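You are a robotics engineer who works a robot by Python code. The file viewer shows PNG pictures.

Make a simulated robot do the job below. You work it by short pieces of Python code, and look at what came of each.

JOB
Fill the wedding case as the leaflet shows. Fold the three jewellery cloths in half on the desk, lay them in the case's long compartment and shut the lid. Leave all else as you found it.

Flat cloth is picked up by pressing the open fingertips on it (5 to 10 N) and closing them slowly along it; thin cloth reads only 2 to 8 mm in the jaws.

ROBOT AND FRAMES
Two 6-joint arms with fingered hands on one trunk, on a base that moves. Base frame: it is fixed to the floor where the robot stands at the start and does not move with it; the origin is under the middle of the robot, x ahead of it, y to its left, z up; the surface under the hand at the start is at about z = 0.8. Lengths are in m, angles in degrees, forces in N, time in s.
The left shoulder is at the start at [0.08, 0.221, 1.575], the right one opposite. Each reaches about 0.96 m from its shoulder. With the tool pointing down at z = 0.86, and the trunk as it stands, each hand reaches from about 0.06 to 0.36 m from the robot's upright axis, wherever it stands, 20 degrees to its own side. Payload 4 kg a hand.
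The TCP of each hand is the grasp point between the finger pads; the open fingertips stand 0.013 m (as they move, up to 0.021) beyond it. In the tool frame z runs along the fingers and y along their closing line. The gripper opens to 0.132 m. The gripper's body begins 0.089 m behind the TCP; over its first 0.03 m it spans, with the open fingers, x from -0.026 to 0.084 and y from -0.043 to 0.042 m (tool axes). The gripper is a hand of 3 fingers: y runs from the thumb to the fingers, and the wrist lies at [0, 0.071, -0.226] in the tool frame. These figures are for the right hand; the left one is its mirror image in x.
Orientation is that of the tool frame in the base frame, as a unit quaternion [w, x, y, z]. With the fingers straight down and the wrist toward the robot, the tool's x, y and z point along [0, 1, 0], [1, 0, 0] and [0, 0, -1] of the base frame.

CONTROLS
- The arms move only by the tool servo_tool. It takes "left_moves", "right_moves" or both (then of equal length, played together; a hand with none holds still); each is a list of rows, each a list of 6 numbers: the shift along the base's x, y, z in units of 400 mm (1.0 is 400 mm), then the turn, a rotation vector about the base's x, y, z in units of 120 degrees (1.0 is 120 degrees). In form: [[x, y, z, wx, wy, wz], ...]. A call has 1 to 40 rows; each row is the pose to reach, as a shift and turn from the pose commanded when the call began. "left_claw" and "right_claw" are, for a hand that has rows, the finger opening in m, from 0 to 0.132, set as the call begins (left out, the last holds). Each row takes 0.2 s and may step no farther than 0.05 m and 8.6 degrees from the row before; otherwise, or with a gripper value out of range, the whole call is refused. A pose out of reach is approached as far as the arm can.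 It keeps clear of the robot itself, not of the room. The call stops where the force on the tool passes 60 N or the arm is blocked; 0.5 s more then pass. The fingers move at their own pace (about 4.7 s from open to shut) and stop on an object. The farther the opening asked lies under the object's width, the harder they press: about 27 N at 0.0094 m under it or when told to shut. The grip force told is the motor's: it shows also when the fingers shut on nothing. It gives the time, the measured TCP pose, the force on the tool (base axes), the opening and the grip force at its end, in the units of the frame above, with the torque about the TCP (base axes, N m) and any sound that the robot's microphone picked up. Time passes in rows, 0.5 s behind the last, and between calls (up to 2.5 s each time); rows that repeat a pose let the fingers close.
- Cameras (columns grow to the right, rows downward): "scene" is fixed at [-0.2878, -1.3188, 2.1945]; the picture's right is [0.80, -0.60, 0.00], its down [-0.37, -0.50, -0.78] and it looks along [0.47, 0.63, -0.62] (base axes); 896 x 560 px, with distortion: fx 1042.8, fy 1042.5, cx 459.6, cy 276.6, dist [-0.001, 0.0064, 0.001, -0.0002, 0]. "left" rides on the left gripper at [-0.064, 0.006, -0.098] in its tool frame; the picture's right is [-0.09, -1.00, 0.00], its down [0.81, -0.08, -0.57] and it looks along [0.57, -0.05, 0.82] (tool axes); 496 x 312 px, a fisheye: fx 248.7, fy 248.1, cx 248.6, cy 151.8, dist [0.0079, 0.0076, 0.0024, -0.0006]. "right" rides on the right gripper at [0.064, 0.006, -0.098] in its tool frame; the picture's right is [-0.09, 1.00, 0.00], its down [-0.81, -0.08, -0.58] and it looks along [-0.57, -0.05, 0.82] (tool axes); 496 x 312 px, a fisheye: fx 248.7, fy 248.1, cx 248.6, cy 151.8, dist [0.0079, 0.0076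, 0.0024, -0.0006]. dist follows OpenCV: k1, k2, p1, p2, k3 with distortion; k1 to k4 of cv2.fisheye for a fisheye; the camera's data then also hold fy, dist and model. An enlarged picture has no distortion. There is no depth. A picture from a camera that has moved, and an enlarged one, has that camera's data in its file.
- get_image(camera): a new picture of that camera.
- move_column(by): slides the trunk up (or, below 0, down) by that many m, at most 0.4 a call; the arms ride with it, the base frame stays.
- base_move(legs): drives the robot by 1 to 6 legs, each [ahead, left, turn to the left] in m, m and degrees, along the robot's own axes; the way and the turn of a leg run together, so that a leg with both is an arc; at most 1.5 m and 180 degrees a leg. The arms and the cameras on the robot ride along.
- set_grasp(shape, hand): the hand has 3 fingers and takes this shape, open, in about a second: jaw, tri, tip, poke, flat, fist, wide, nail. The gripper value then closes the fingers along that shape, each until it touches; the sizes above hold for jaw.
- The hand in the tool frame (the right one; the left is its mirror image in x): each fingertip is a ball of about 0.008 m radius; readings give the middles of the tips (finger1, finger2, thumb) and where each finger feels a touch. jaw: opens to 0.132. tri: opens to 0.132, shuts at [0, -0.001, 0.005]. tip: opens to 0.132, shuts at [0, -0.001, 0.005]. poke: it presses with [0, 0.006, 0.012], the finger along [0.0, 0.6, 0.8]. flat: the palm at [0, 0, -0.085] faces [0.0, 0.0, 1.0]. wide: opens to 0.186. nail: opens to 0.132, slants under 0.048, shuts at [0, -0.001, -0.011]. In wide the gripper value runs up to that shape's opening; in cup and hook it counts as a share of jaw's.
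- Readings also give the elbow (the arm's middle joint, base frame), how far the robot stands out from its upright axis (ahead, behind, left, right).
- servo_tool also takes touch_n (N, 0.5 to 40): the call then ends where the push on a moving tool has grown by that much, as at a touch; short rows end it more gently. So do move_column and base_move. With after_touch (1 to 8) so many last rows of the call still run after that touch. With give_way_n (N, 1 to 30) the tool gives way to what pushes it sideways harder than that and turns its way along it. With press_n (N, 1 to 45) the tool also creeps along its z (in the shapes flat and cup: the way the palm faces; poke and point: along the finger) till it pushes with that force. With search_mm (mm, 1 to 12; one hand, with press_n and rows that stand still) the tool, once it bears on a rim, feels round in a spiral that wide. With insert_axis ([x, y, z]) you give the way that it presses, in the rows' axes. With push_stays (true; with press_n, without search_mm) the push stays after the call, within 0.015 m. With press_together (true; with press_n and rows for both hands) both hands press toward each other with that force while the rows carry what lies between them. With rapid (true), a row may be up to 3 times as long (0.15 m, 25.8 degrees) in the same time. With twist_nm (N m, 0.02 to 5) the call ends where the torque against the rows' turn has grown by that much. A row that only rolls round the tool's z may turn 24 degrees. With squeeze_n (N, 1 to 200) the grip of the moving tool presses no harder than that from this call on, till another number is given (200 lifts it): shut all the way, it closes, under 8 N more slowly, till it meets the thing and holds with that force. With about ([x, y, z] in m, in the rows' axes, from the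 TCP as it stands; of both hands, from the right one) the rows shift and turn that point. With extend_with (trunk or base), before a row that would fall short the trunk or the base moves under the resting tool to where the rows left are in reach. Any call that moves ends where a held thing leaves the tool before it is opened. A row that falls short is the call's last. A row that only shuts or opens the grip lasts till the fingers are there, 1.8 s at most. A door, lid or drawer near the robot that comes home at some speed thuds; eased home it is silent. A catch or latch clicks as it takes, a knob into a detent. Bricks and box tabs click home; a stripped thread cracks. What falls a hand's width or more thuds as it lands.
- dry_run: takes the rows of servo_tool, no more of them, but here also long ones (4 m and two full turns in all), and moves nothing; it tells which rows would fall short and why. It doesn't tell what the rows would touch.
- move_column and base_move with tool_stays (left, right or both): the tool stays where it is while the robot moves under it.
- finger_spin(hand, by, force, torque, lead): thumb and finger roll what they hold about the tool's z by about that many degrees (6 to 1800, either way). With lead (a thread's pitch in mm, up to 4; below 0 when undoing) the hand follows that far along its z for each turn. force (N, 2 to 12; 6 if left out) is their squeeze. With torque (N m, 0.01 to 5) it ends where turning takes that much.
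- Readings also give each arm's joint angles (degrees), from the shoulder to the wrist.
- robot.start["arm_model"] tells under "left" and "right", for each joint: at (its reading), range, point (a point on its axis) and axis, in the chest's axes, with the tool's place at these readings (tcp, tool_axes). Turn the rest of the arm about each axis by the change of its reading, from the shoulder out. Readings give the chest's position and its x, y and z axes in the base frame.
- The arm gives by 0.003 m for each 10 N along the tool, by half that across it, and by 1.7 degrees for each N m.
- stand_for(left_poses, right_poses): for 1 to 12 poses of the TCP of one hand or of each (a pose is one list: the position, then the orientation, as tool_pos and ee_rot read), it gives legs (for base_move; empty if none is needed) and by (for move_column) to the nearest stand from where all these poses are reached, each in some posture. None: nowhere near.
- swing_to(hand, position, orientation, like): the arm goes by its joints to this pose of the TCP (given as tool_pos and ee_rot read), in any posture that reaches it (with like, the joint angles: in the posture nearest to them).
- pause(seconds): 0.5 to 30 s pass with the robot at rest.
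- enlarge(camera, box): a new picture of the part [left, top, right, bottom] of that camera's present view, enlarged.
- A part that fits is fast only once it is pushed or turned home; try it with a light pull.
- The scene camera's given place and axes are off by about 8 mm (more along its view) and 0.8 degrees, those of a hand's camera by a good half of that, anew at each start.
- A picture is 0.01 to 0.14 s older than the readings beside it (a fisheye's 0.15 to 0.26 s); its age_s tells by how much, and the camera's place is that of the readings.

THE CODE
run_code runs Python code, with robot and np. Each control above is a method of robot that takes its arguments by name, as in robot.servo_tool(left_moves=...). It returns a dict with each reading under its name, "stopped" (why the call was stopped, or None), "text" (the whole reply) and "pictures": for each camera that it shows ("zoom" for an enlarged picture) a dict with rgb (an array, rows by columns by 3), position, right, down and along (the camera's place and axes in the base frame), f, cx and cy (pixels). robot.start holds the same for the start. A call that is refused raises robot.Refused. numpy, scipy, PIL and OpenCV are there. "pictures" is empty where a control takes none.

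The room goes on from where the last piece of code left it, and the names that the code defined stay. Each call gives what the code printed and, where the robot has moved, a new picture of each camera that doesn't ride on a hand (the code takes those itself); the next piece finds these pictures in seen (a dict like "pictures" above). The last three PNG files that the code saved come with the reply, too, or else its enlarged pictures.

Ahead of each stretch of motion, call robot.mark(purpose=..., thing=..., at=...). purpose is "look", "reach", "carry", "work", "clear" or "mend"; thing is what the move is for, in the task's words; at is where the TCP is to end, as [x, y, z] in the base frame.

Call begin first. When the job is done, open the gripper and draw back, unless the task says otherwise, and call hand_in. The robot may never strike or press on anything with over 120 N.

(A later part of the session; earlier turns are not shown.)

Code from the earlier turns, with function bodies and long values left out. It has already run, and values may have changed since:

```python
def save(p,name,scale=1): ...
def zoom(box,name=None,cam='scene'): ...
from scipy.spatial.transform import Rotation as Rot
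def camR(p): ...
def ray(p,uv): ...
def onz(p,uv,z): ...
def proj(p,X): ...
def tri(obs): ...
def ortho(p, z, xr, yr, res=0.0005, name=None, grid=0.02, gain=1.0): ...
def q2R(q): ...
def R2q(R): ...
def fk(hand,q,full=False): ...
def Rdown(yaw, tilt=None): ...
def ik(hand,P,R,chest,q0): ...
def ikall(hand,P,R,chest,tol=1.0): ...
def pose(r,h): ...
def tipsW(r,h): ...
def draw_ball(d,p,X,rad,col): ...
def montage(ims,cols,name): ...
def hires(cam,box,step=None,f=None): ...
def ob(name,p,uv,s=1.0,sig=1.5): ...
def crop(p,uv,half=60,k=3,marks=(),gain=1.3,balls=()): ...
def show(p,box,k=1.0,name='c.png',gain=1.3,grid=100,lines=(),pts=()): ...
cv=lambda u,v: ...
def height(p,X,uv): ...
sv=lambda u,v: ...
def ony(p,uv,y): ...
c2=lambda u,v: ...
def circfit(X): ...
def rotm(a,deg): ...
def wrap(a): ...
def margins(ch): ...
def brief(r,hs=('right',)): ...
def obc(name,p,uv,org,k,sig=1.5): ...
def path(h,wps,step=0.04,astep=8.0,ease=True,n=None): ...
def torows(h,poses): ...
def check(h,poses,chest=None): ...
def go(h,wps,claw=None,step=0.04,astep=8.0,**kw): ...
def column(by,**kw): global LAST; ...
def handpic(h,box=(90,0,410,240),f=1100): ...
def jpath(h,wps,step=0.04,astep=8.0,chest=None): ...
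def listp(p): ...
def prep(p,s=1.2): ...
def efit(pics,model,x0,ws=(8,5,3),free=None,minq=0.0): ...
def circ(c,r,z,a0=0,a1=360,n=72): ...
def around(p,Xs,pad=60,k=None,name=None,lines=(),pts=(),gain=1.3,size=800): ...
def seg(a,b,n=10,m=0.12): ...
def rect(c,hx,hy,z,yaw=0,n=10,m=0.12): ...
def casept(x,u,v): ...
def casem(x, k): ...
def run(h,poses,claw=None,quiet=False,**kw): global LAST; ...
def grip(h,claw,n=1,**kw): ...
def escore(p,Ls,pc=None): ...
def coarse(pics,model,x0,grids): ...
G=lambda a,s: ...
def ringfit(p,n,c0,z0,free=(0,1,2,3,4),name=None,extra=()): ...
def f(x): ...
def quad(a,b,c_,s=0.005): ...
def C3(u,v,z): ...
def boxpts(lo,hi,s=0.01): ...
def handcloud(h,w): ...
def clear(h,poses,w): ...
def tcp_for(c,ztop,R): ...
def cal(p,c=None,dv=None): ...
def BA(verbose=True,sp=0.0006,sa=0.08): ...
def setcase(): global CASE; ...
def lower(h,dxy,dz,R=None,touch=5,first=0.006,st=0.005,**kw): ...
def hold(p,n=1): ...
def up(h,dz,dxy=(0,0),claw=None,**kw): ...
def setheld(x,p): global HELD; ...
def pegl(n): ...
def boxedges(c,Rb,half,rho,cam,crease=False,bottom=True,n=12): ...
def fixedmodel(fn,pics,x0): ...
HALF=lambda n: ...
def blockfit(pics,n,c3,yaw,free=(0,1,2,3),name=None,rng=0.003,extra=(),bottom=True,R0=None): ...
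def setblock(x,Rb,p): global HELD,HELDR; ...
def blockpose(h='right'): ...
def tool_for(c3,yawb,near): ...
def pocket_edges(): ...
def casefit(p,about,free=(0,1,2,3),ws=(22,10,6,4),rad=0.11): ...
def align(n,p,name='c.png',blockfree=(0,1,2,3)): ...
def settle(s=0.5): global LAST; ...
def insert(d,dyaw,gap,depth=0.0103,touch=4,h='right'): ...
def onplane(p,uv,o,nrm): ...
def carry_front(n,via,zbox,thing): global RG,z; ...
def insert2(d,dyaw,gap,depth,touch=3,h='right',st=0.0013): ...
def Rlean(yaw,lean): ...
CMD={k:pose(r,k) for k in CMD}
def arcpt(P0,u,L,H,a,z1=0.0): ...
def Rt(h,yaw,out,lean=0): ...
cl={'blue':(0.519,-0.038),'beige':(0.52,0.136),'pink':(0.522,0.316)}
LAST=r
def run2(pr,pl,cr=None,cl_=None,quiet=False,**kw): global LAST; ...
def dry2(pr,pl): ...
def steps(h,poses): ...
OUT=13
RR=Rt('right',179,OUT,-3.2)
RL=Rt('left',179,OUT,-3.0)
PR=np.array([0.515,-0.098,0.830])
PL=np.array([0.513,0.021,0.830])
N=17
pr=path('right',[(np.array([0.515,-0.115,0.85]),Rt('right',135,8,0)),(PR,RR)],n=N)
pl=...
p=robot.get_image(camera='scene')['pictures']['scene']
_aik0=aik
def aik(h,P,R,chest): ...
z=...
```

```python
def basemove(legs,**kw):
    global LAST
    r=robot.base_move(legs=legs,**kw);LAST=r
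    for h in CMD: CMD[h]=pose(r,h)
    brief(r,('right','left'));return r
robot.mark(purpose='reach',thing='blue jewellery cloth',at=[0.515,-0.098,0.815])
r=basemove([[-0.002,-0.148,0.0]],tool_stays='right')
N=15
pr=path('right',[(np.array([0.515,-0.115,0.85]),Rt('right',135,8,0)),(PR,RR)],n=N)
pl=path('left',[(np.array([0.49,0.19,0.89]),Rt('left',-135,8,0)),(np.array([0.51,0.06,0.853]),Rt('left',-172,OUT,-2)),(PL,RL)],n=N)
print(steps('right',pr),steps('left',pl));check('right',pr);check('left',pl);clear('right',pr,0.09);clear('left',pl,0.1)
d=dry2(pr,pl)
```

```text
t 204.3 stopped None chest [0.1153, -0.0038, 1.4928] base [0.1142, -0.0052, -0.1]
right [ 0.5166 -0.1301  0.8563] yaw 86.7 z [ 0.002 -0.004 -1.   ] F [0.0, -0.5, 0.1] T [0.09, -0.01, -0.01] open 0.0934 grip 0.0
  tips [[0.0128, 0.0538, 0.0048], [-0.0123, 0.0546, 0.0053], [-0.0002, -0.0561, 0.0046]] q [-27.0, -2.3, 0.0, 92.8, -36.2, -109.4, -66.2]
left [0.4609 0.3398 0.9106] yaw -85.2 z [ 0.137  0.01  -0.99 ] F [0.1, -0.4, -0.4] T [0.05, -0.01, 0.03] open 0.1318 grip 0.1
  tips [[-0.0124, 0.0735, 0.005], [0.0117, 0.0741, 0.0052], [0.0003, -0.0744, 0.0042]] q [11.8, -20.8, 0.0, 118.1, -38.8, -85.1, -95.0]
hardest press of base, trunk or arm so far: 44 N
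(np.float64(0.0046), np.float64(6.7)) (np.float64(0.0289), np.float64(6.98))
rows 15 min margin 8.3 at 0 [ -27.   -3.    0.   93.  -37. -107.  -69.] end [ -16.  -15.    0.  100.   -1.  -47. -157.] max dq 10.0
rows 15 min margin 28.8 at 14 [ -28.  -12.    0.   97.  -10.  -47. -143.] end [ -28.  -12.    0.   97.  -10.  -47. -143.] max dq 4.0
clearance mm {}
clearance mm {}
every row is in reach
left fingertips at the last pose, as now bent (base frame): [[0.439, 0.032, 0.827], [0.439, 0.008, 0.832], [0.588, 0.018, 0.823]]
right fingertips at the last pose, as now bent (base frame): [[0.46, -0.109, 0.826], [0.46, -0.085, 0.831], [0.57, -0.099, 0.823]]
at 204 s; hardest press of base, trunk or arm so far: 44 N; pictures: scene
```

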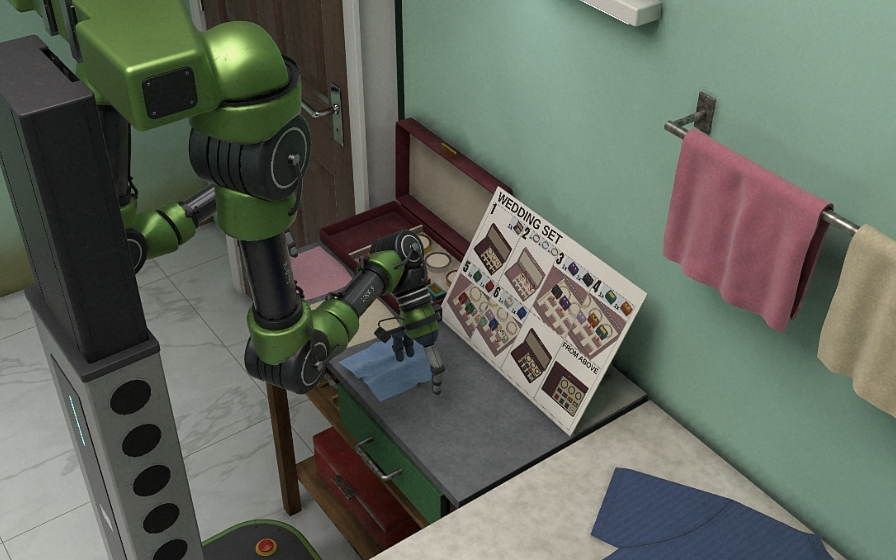

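```python
r=run2(pr,pl,0.055,0.055)
settle()
z=zoom([320,290,470,415],'z1.png');z['cam']='scene'
hr=handpic('right',(70,0,430,260));hl=handpic('left',(70,0,430,260))
ortho(cal(hr),0.802,(0.42,0.62),(-0.15,0.07),0.0003,'o1.png',0.02,1.5)
ortho(cal(hl),0.802,(0.42,0.62),(-0.15,0.07),0.0003,'o2.png',0.02,1.5)
def tips(h):
    P,R=CMD[h];return np.array([P+R@np.array(t) for t in LAST[h+'_fingertips']])
print(np.round(tips('right'),4),np.round(tips('left'),4))
```

```text
t 207.9 stopped None chest [0.1151, -0.0049, 1.4928] base [0.1142, -0.0051, -0.1]
right [ 0.5156 -0.0985  0.8303] yaw 178.9 z [-0.055  0.23  -0.972] F [0.1, -0.4, -0.6] T [0.08, -0.01, 0.0] open 0.055 grip 0.0
  tips [[0.0126, 0.0354, 0.0043], [-0.0122, 0.0351, 0.0051], [0.0007, -0.0363, 0.0041]] q [-16.2, -15.5, 0.0, 100.6, -0.7, -46.6, -157.3]
left [0.5132 0.0204 0.8303] yaw 179.1 z [-0.052 -0.222 -0.974] F [-0.3, 0.0, -0.1] T [-0.03, -0.05, 0.03] open 0.0552 grip 0.1
  tips [[-0.0111, 0.0352, 0.005], [0.0124, 0.0354, 0.0042], [-0.0002, -0.0364, 0.0037]] q [-29.0, -12.0, 0.0, 97.6, -10.5, -47.6, -142.5]
left joints allow a turn about the tool's z of: [10.0, -120.0] | right joints allow a turn about the tool's z of: [120.0, 0.0] | hardest press of base, trunk or arm so far: 44 N
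[[ 0.4795 -0.1092  0.8254]
 [ 0.4806 -0.0849  0.8303]
 [ 0.5515 -0.099   0.8239]] [[0.4779 0.0307 0.8248]
 [0.4777 0.008  0.8309]
 [0.5495 0.0193 0.825 ]]
at 208 s; hardest press of base, trunk or arm so far: 44 N; pictures: scene, z1.png, o1.png, o2.png
```

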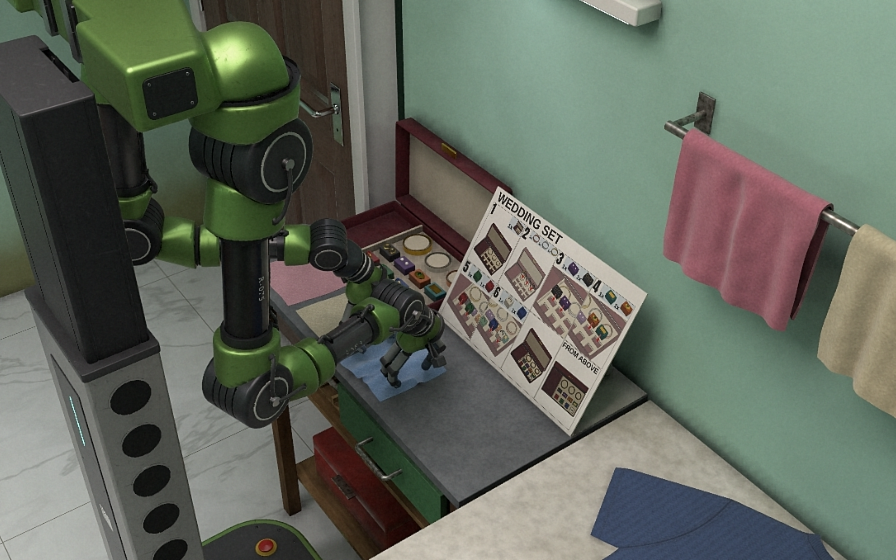

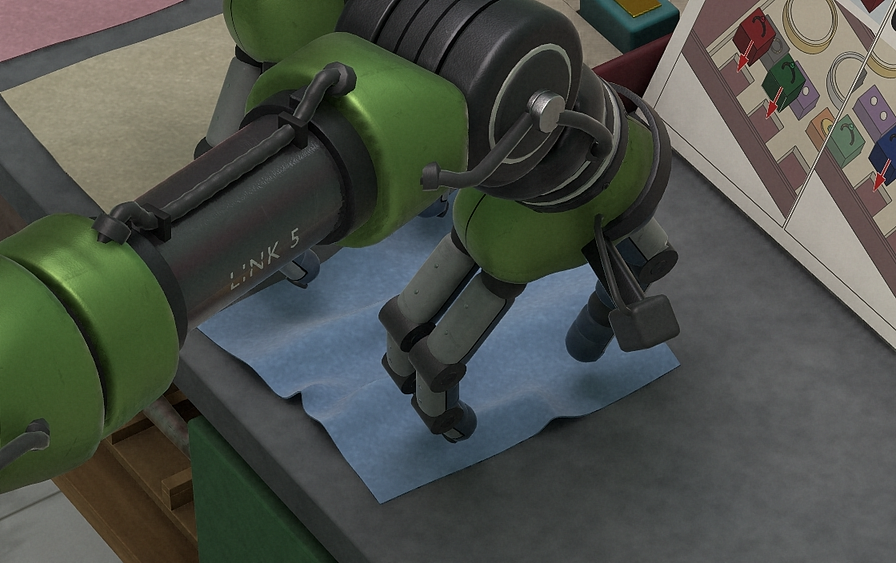

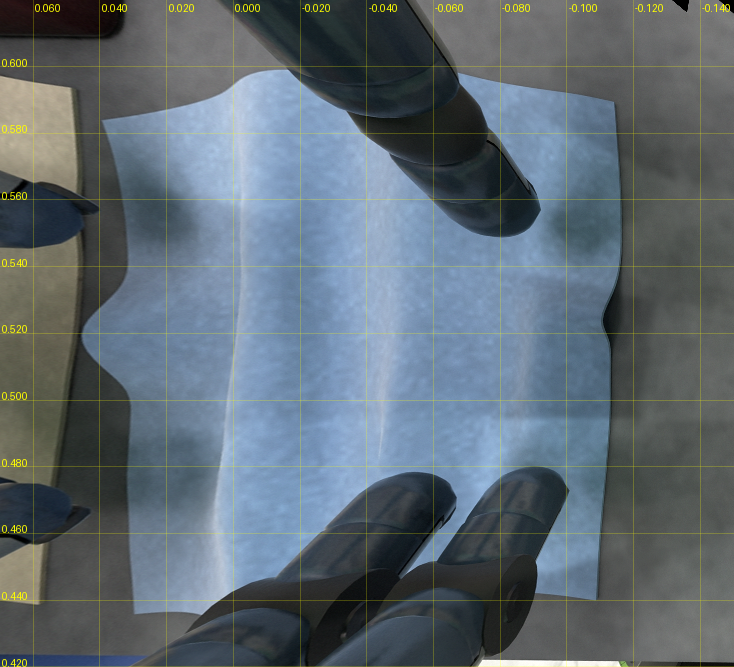

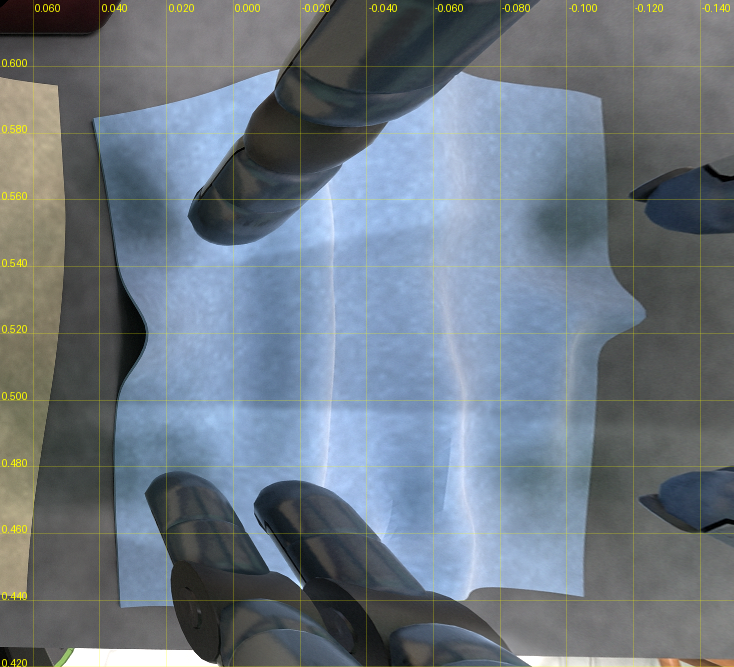

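```python
RR=Rt('right',179,OUT,-2.4);RL=Rt('left',179.5,OUT,-3.3)
PR=np.array([0.517,-0.0945,0.8172]);PL=np.array([0.512,0.019,0.8168])
pr=path('right',[(PR,RR)],n=3);pl=path('left',[(PL,RL)],n=3)
r=run2(pr,pl,quiet=True)
try:
    r=run2([(PR,RR)]*5,[(PL,RL)]*5,press_n=6,push_stays=True,insert_axis=[0,0,-1])
except robot.Refused as e:
    print('refused',e)
print(np.round(tips('right'),4),np.round(tips('left'),4))
```

```text
t 210.9 stopped None chest [0.1138, -0.0051, 1.4928] base [0.1142, -0.0052, -0.1]
right [ 0.5171 -0.0948  0.8156] yaw 179.3 z [-0.032  0.222 -0.974] F [-0.9, 0.5, 6.3] T [-0.11, 0.02, -0.02] open 0.0547 grip 0.1
  tips [[0.0126, 0.0354, 0.0043], [-0.0122, 0.0351, 0.0051], [0.0007, -0.0363, 0.0041]] q [-17.4, -15.2, 0.0, 97.5, -2.5, -42.7, -155.9]
left [0.5123 0.0185 0.8171] yaw 179.7 z [-0.052 -0.229 -0.972] F [-1.3, -1.2, 5.3] T [0.03, -0.28, 0.0] open 0.0545 grip 0.1
  tips [[-0.0111, 0.0352, 0.005], [0.0124, 0.0354, 0.0042], [-0.0002, -0.0364, 0.0037]] q [-29.2, -11.5, 0.0, 94.8, -11.1, -45.6, -140.9]
left joints allow a turn about the tool's z of: [10.0, -120.0] | right joints allow a turn about the tool's z of: [130.0, 0.0] | hardest press of base, trunk or arm so far: 44 N
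[[ 0.4813 -0.1057  0.8099]
 [ 0.4821 -0.0814  0.8146]
 [ 0.5532 -0.095   0.8102]] [[0.4768 0.0284 0.8115]
 [0.4768 0.0057 0.8177]
 [0.5485 0.0176 0.8116]]
at 211 s; hardest press of base, trunk or arm so far: 44 N; pictures: scene
```

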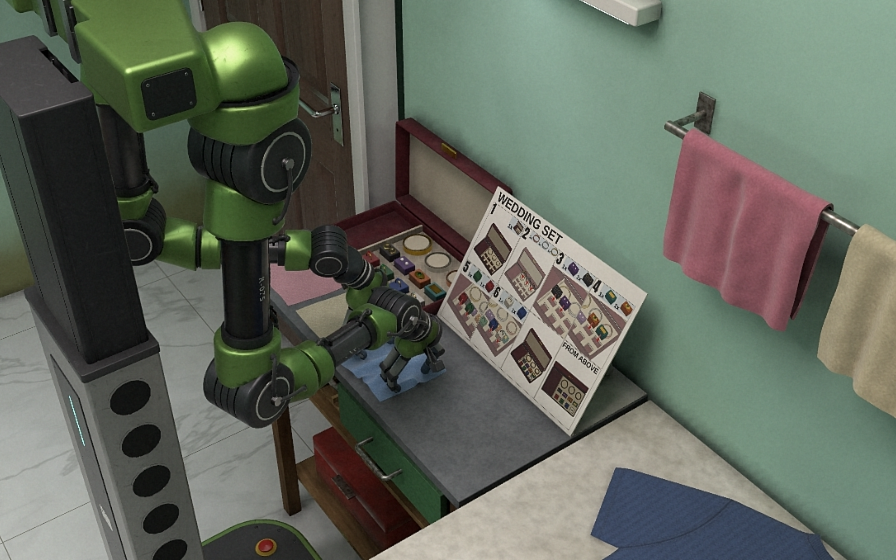

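```python
robot.mark(purpose='work',thing='blue jewellery cloth',at=[0.517,-0.1,0.815])
PR=CMD['right'][0].copy();PL=CMD['left'][0].copy()
pr=[(PR+[0,-0.005*t,0],Rt('right',179,OUT,-2.2)) for t in (0.3,0.65,1,1)]
pl=[(PL+[0,0.005*t,0],Rt('left',179.5,OUT,-2.3)) for t in (0.3,0.65,1,1)]
r=run2(pr,pl,press_n=6,push_stays=True,insert_axis=[0,0,-1])
PR=CMD['right'][0].copy();PL=CMD['left'][0].copy()
dd=np.clip(72-5.4*np.arange(1,16),24,None);pit=np.degrees(np.arcsin(2.8/dd))
pr=[(PR,Rt('right',179,OUT,-a)) for a in pit];pl=[(PL,Rt('left',179.5,OUT,-a-0.1)) for a in pit]
r=run2(pr,pl,0.0,0.0,press_n=6,insert_axis=[0,0,-1],squeeze_n=10)
z=zoom([320,290,470,415],'z1.png');z['cam']='scene'
save(robot.get_image(camera='right')['pictures']['right'],'r1.png',2);save(robot.get_image(camera='left')['pictures']['left'],'l1.png',2)
```

```text
t 212.3 stopped None chest [0.1136, -0.0048, 1.4929] base [0.1142, -0.0051, -0.1]
right [ 0.5173 -0.0985  0.8161] yaw 178.9 z [-0.037  0.231 -0.972] F [-0.6, 2.7, 4.5] T [0.02, -0.1, 0.08] open 0.0559 grip 0.1
  tips [[0.0115, 0.035, 0.0046], [-0.0122, 0.0351, 0.0051], [0.0003, -0.0371, 0.0036]] q [-16.4, -15.2, 0.0, 97.7, -1.3, -43.0, -156.8]
left [0.5123 0.0231 0.8164] yaw 179.5 z [-0.041 -0.226 -0.973] F [-2.4, -3.3, 5.8] T [0.0, -0.37, -0.05] open 0.0557 grip 0.1
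  tips [[-0.0111, 0.0352, 0.005], [0.0124, 0.0354, 0.0042], [-0.0003, -0.0372, 0.004]] q [-28.8, -12.1, 0.0, 95.1, -11.3, -44.7, -141.4]
left joints allow a turn about the tool's z of: [10.0, -130.0] | right joints allow a turn about the tool's z of: [130.0, 0.0] | hardest press of base, trunk or arm so far: 44 N
t 216.3 stopped stopped in row 15 (right hand): the held thing left the tool; the commanded pose is now the measured one chest [0.1152, -0.0051, 1.4928] base [0.1141, -0.0052, -0.1]
right [ 0.5173 -0.0992  0.8167] yaw 179.1 z [-0.119  0.219 -0.968] F [0.2, -0.3, -0.1] T [0.04, 0.05, 0.01] open 0.0074 grip 10.2
  tips [[0.0122, -0.0086, 0.0019], [-0.0122, -0.0066, 0.0007], [0.0003, -0.0191, 0.0012]] q [-15.7, -12.8, 0.0, 96.7, 0.3, -49.2, -158.3]
left [0.5117 0.0241 0.816 ] yaw 179.6 z [-0.121 -0.221 -0.968] F [-0.4, -0.8, 1.5] T [0.07, -0.1, 0.03] open 0.0078 grip 10.0
  tips [[-0.0122, -0.0075, 0.0014], [0.0119, -0.0072, 0.0013], [-0.0002, -0.0205, 0.0015]] q [-27.3, -10.0, 0.0, 94.0, -7.3, -49.7, -144.7]
left joints allow a turn about the tool's z of: [10.0, -120.0] | right joints allow a turn about the tool's z of: [120.0, 0.0] | hardest press of base, trunk or arm so far: 44 N | stopped in row 15 (right hand): the held thing left the tool; the commanded pose is now the measured one
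at 216 s; hardest press of base, trunk or arm so far: 44 N; pictures: scene, z1.png, r1.png, l1.png
```

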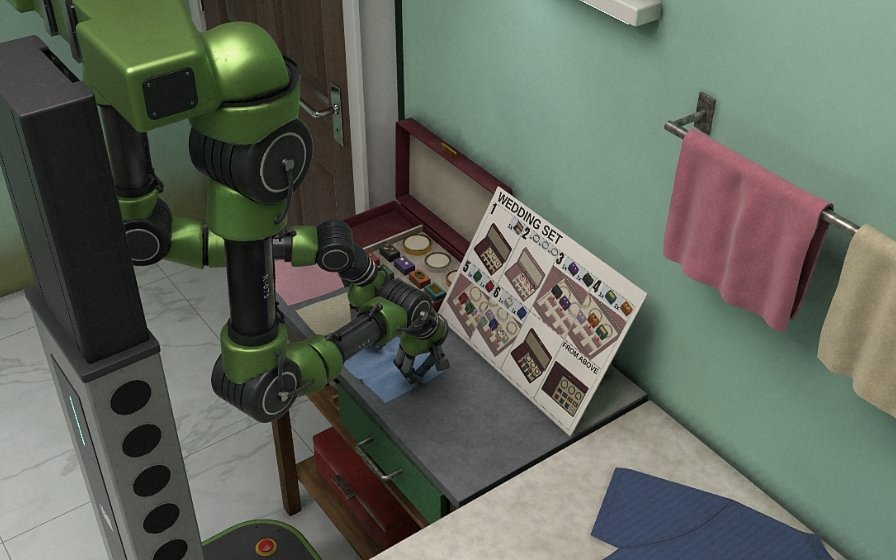

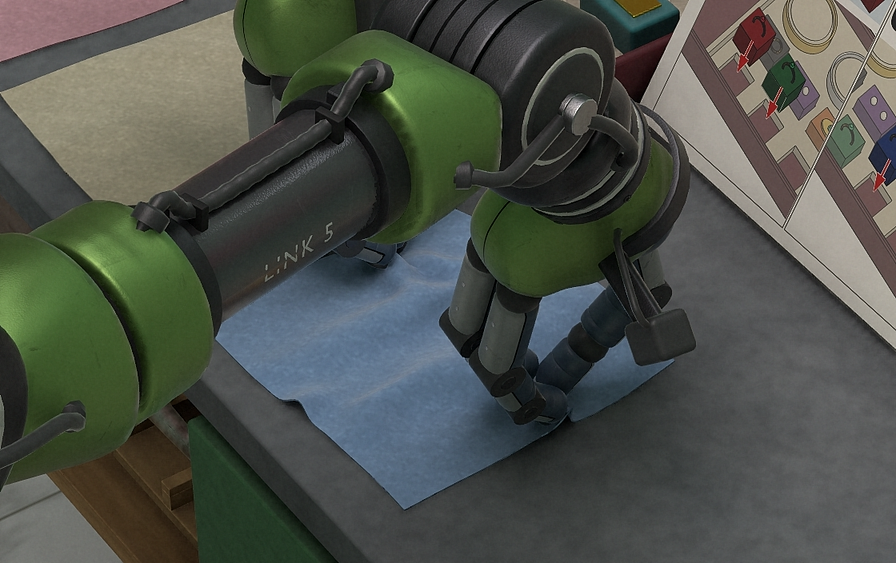

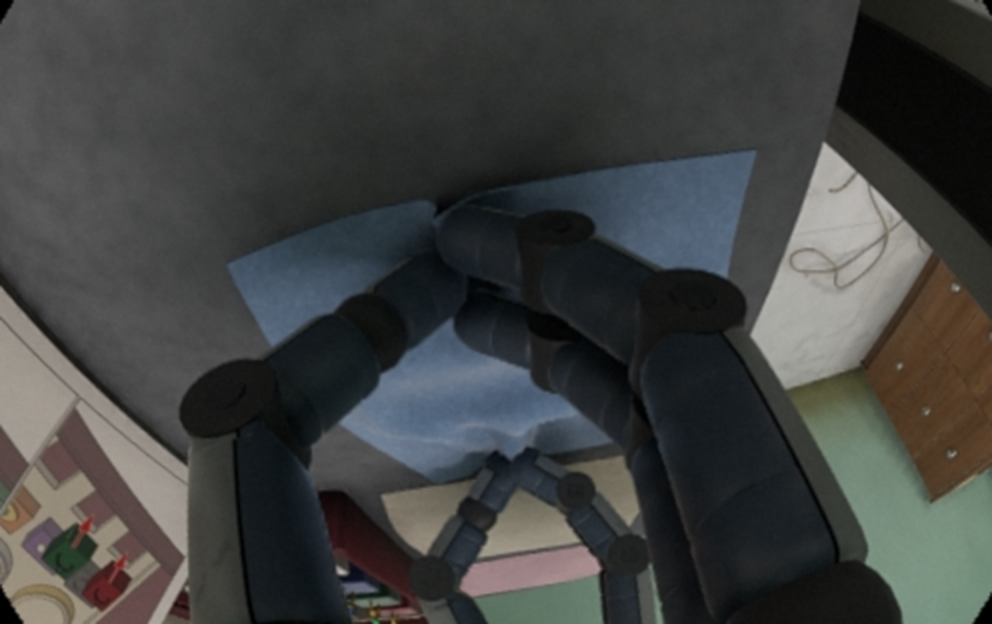

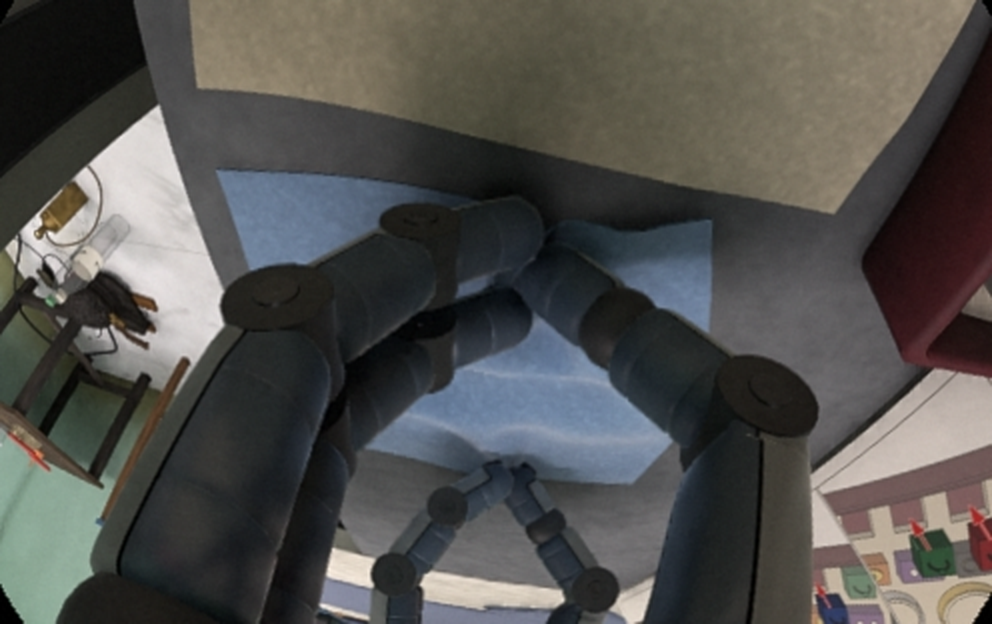

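```python
hr=handpic('right',(110,50,390,260));hl=handpic('left',(110,50,390,260))
save(hr,'r1.png',1);save(hl,'l1.png',1)
z=zoom([375,350,455,405],'z1.png')
print(LAST['text'])
```

```text
time: 216.3
left_tool_pos: [0.5117, 0.0241, 0.816]
left_ee_rot: [0.122, 0.704, -0.699, 0.035]
left_contact_force: [-0.4, -0.8, 1.5]
left_mean force: [1.32, -1.2, 4.98]
left_torque: [0.07, -0.1, 0.03]
left_opening: 0.0078
left_grasp_force: 10.0
left_shape: jaw
left_fingertips: [[-0.0122, -0.0075, 0.0014], [0.0119, -0.0072, 0.0013], [-0.0002, -0.0205, 0.0015]]
left_joint angles: [-27.3, -10.0, 0.0, 94.0, -7.3, -49.7, -144.7]
left_elbow: [0.169, 0.229, 1.117]
right_tool_pos: [0.5173, -0.0992, 0.8167]
right_ee_rot: [0.034, -0.691, 0.712, 0.121]
right_contact_force: [0.2, -0.3, -0.1]
right_mean force: [0.51, 0.56, 6.14]
right_torque: [0.04, 0.05, 0.01]
right_opening: 0.0074
right_grasp_force: 10.2
right_shape: tip
right_fingertips: [[0.0122, -0.0086, 0.0019], [-0.0122, -0.0066, 0.0007], [0.0003, -0.0191, 0.0012]]
right_joint angles: [-15.7, -12.8, 0.0, 96.7, 0.3, -49.2, -158.3]
right_elbow: [0.149, -0.238, 1.119]
left joints allow a turn about the tool's z of: [10.0, -120.0]
right joints allow a turn about the tool's z of: [120.0, 0.0]
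trunk travel left (down, up): [-0.745, 0.095]
robot x, y, heading: [0.1141, -0.0052, -0.1]
stands out: [0.47, 0.29, 0.32, 0.31]
chest position: [0.1152, -0.0051, 1.4928]
chest axes: [[1.0, -0.0001, -0.0011], [0.0002, 1.0, 0.0002], [0.0011, -0.0002, 1.0]]
hardest press of base, trunk or arm so far: 44 N
stopped in row 15 (right hand): the held thing left the tool; the commanded pose is now the measured one
at 216 s; hardest press of base, trunk or arm so far: 44 N; pictures: r1.png, l1.png, z1.png
```

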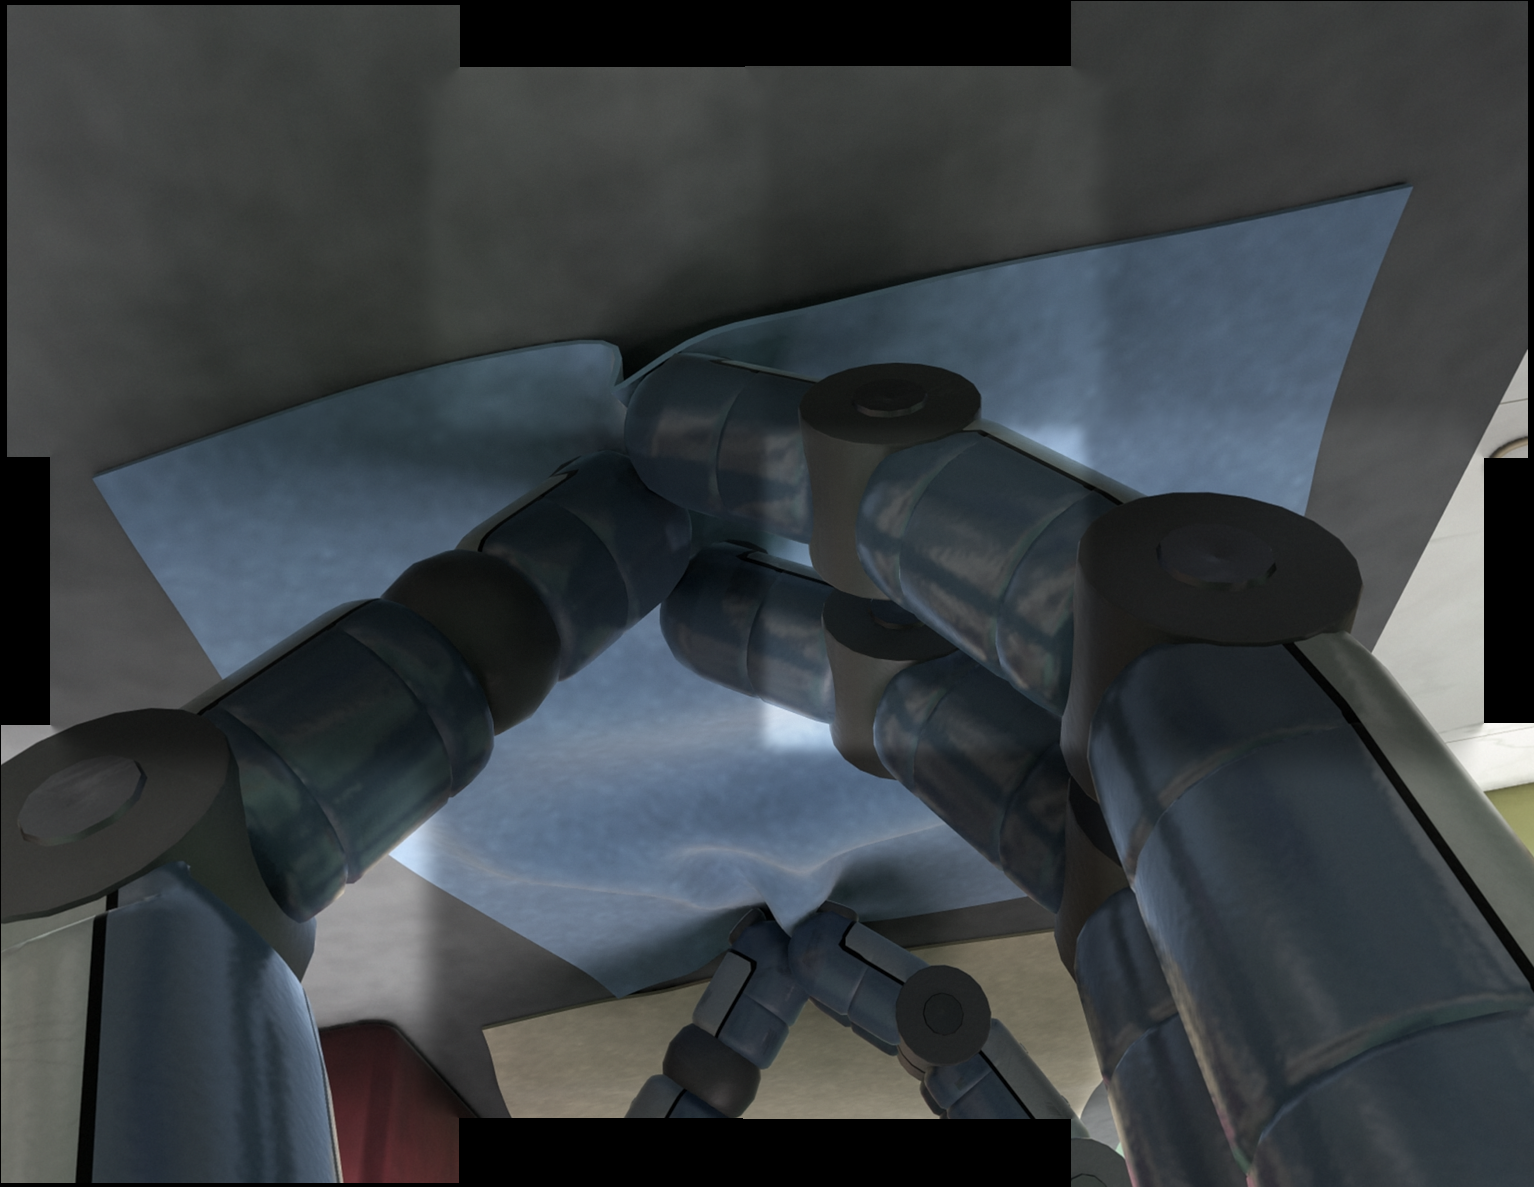

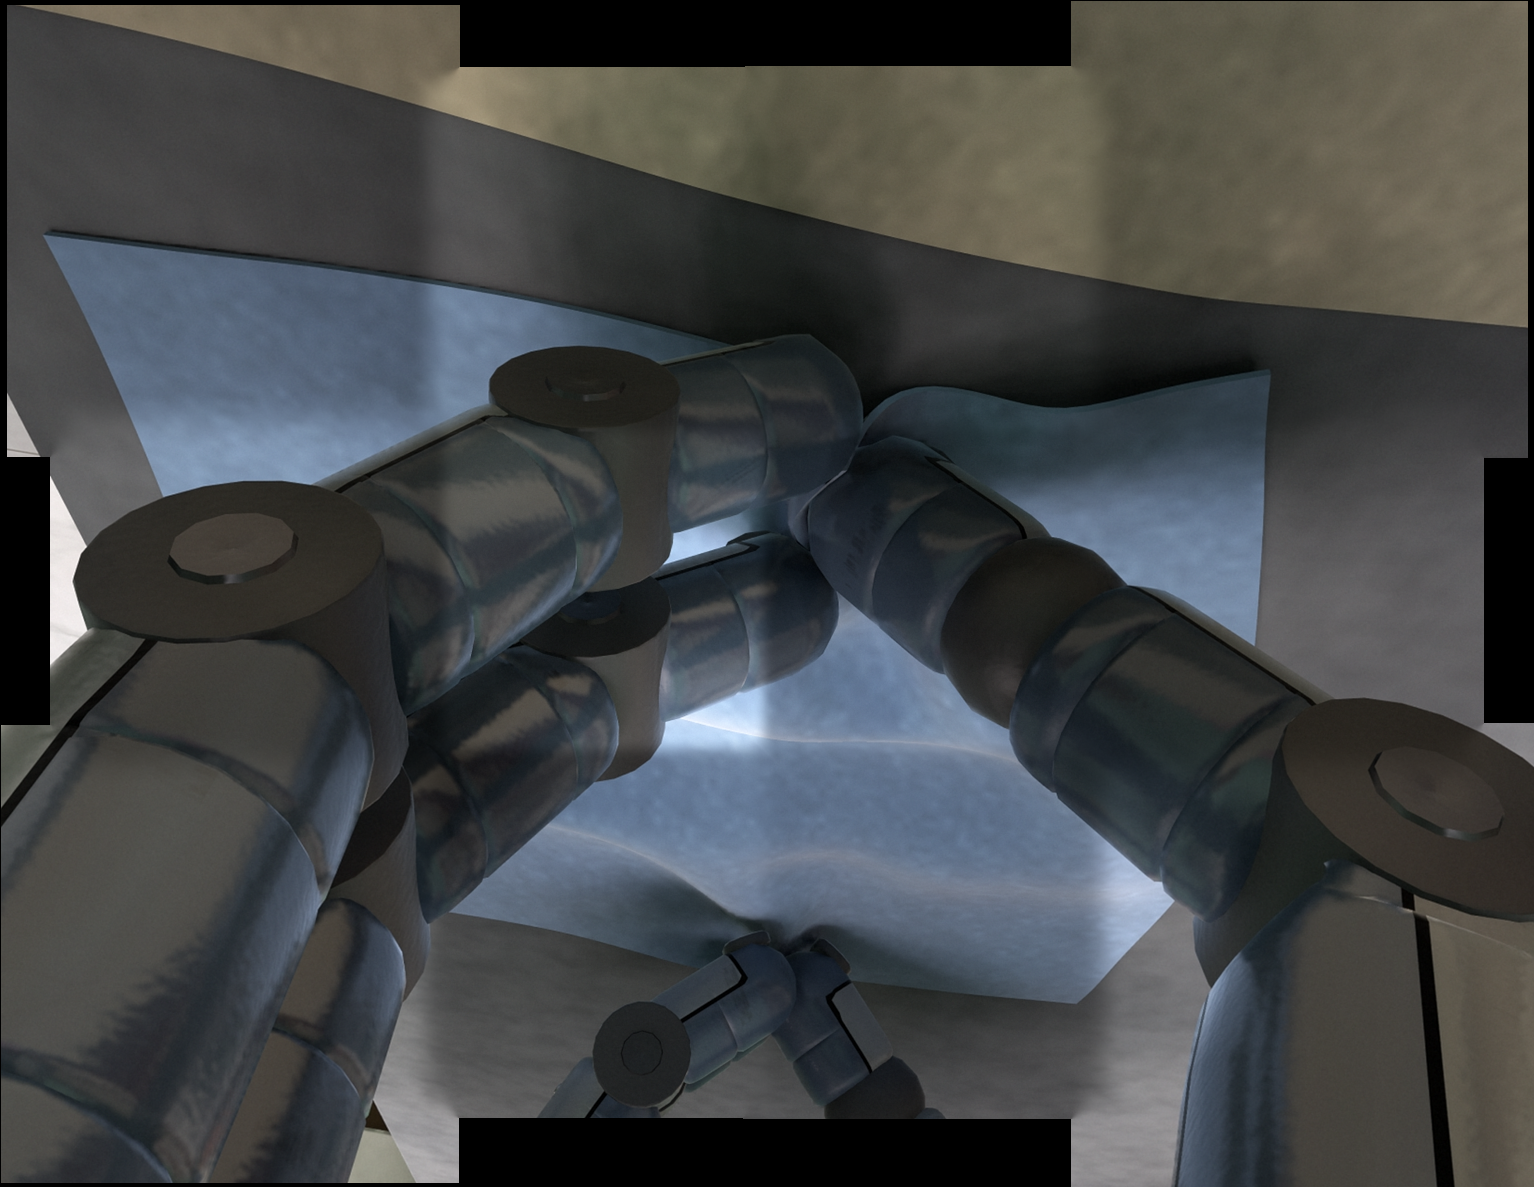

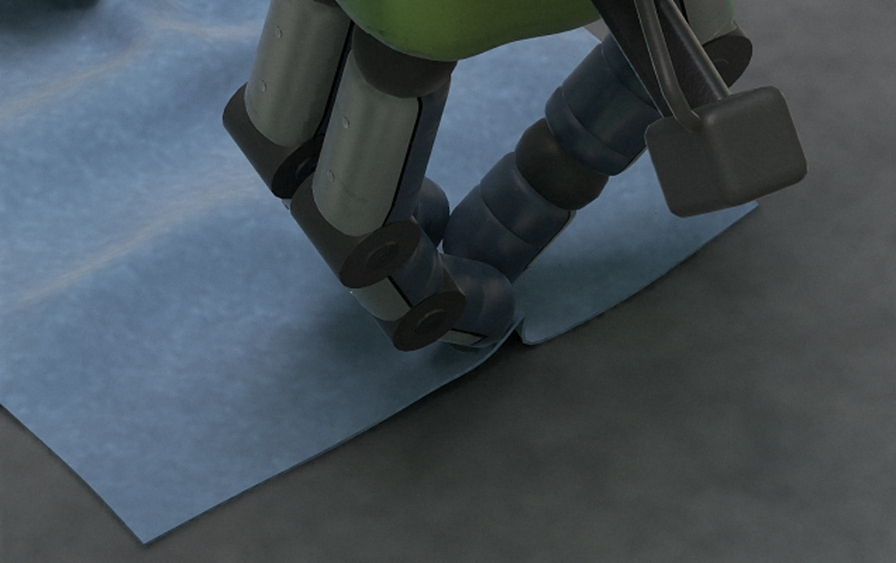

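```python
robot.mark(purpose='mend',thing='blue jewellery cloth',at=[0.517,-0.098,0.825])
PR=np.array([0.517,-0.098,0.8245]);PL=np.array([0.512,0.022,0.8245])
RR=Rt('right',179,12,-1.5);RL=Rt('left',179.5,12,-1.0)
pr=path('right',[(PR,RR)],n=3);pl=path('left',[(PL,RL)],n=3)
r=run2(pr,pl,quiet=True)
r=run2([(PR,RR)]*10,[(PL,RL)]*10,0.066,0.066)
hr=handpic('right',(70,0,430,260));hl=handpic('left',(70,0,430,260))
ortho(cal(hr),0.802,(0.42,0.62),(-0.15,0.07),0.0003,'o1.png',0.02,1.5)
ortho(cal(hl),0.802,(0.42,0.62),(-0.15,0.07),0.0003,'o2.png',0.02,1.5)
print(np.round(tips('right'),4),np.round(tips('left'),4))
z=zoom([200,185,300,265],'z1.png','right')
```

```text
t 220.3 stopped None chest [0.1151, -0.005, 1.4928] base [0.1142, -0.0051, -0.1]
right [ 0.517  -0.0982  0.8241] yaw 179.1 z [-0.028  0.204 -0.979] F [0.4, -0.6, -0.3] T [0.11, 0.07, -0.01] open 0.0662 grip 0.1
  tips [[0.0118, 0.0408, 0.0046], [-0.012, 0.041, 0.0062], [0.0001, -0.0425, 0.0039]] q [-17.7, -15.7, 0.0, 99.6, -3.9, -44.3, -155.1]
left [0.5125 0.0219 0.8248] yaw 179.7 z [-0.013 -0.207 -0.978] F [0.0, 0.0, -1.0] T [-0.04, -0.03, 0.0] open 0.0655 grip 0.2
  tips [[-0.0122, 0.0404, 0.0051], [0.0119, 0.0396, 0.0062], [0.0002, -0.042, 0.0044]] q [-30.4, -12.9, 0.0, 97.1, -14.8, -45.5, -138.7]
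left joints allow a turn about the tool's z of: [10.0, -120.0] | right joints allow a turn about the tool's z of: [120.0, -10.0] | hardest press of base, trunk or arm so far: 44 N
[[ 0.4758 -0.1082  0.8185]
 [ 0.4761 -0.0846  0.8218]
 [ 0.5594 -0.0981  0.8189]] [[0.4721 0.033  0.8178]
 [0.4728 0.0092 0.8217]
 [0.5544 0.0206 0.82  ]]
at 220 s; hardest press of base, trunk or arm so far: 44 N; pictures: scene, o1.png, o2.png, z1.png
```

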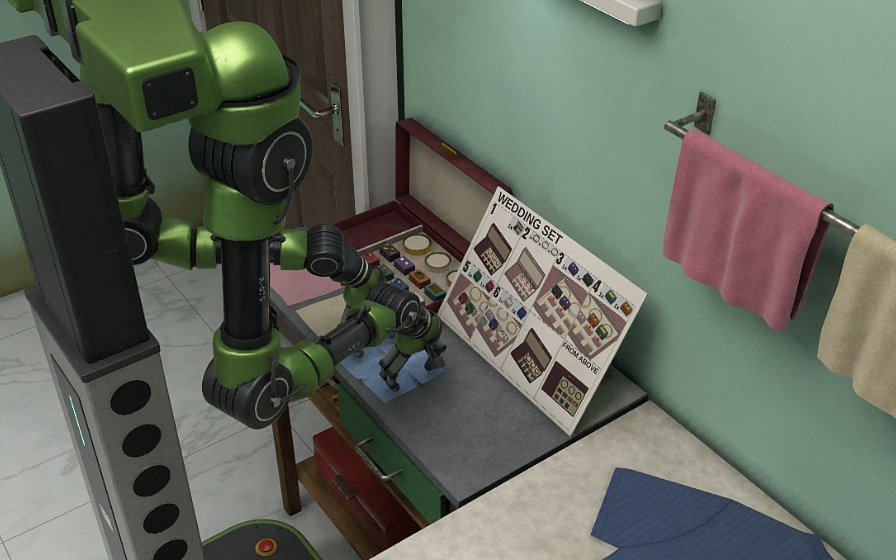

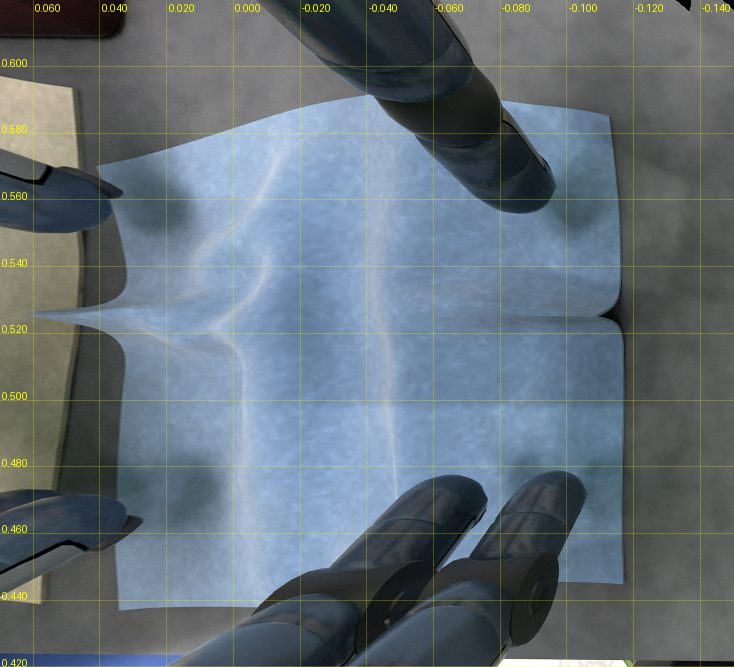

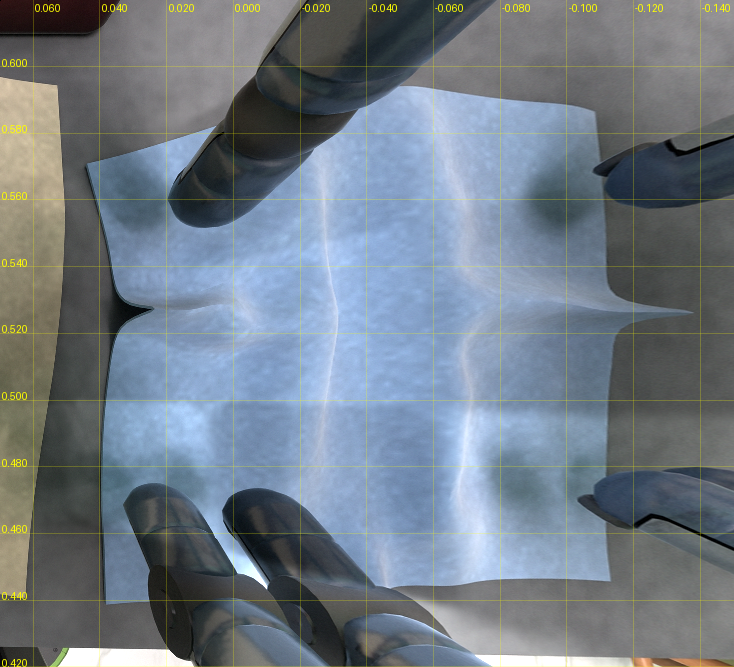

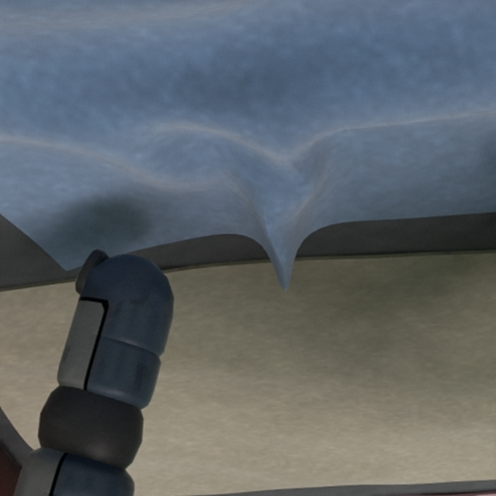

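```python
BIAS={h:(np.array(LAST[h+'_contact_force']),np.array(LAST[h+'_torque'])) for h in CMD}
def bal(hs=('right','left')):
    for h in hs:
        F=np.array(LAST[h+'_contact_force'])-BIAS[h][0];T=np.array(LAST[h+'_torque'])-BIAS[h][1]
        P,R=CMD[h];dz=0.801-P[2]
        cx=(dz*F[0]-T[1])/max(F[2],.5);cy=(T[0]+dz*F[1])/max(F[2],.5)
        t=tips(h)
        print(h,'F',np.round(F,1),'cop rel TCP mm',np.round([cx*1e3,cy*1e3]),'tips rel',np.round((t-[P[0],P[1],0.8])*1e3,1).tolist(),'open',LAST[h+'_opening'])
    print([l for l in LAST['text'].split('\n') if 'touch' in l or 'feel' in l])
PR=np.array([0.5155,-0.098,0.8165]);PL=np.array([0.505,0.020,0.817])
pr=path('right',[(PR+[0,0,0.004],RR),(PR,RR)],n=3);pl=path('left',[(PL+[0,0,0.004],RL),(PL,RL)],n=3)
r=run2(pr,pl,quiet=True)
r=run2([(PR,RR)]*5,[(PL,RL)]*5,press_n=9,push_stays=True,insert_axis=[0,0,-1],quiet=True)
bal()
```

```text
right F [-0.4  0.2  9.1] cop rel TCP mm [ 12. -20.] tips rel [[-41.1, -10.0, 9.5], [-40.9, 13.7, 12.8], [42.4, 0.0, 10.3]] open 0.066
left F [-1.2  0.8 10. ] cop rel TCP mm [-21.  18.] tips rel [[-40.5, 11.2, 9.3], [-39.7, -12.7, 13.1], [41.9, -1.4, 10.8]] open 0.0655
['left_touch: [[-0.017, 0.0417, 0.0136], -, [-0.0043, -0.0458, 0.0142]]', 'right_touch: [[0.0161, 0.0426, 0.0139], -, [0.0043, -0.0465, 0.014]]']
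at 223 s; hardest press of base, trunk or arm so far: 44 N; pictures: scene
```

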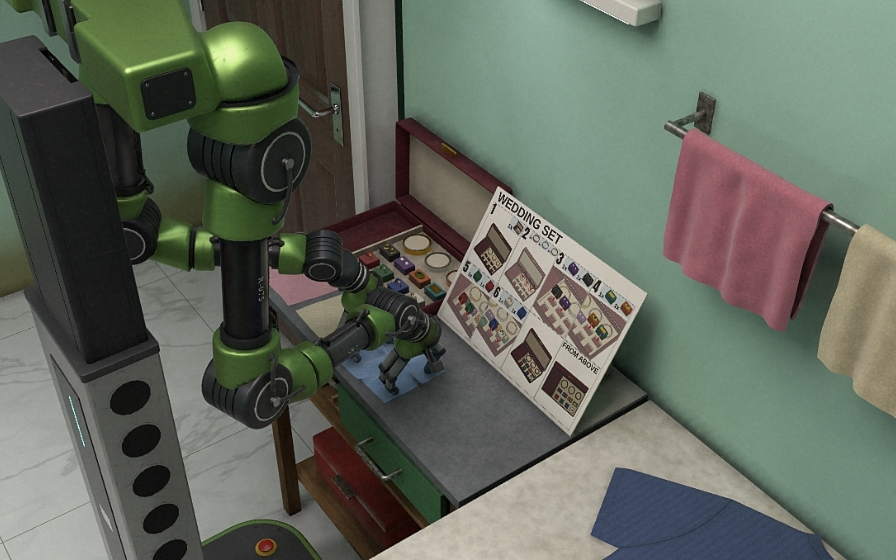

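```python
robot.mark(purpose='work',thing='blue jewellery cloth',at=[0.5155,-0.098,0.816])
PR=CMD['right'][0].copy();PL=CMD['left'][0].copy()
pr=[(PR,Rt('right',179,12,-1.5-0.5*t)) for t in np.linspace(.2,1,6)];pl=[(PL,Rt('left',179.5,12,-1.0-0.8*t)) for t in np.linspace(.2,1,6)]
r=run2(pr,pl,0.044,0.044,press_n=9,push_stays=True,insert_axis=[0,0,-1],squeeze_n=7,quiet=True)
bal()
def both(name='o',xr=(0.42,0.62),yr=(-0.15,0.07)):
    hr=handpic('right',(70,0,430,260));hl=handpic('left',(70,0,430,260))
    ortho(cal(hr),0.802,xr,yr,0.0003,'o1.png',0.02,1.5)
    ortho(cal(hl),0.802,xr,yr,0.0003,'o2.png',0.02,1.5)
both()
```

```text
right F [-5.3  2.  10.6] cop rel TCP mm [-22. -22.] tips rel [[-36.3, -9.7, 9.0], [-25.2, 13.3, 13.6], [24.6, 0.1, 10.4]] open 0.0421
left F [-4.8  1.2  9.9] cop rel TCP mm [-36.  19.] tips rel [[-38.4, 11.2, 9.8], [-27.5, -13.4, 14.6], [27.3, -0.9, 11.4]] open 0.0446
['left_touch: [[-0.0161, 0.0384, 0.0138], -, -]', 'right_touch: [[0.0161, 0.0349, 0.014], -, [0.005, -0.027, 0.0137]]']
at 224 s; hardest press of base, trunk or arm so far: 44 N; pictures: scene, o1.png, o2.png
```

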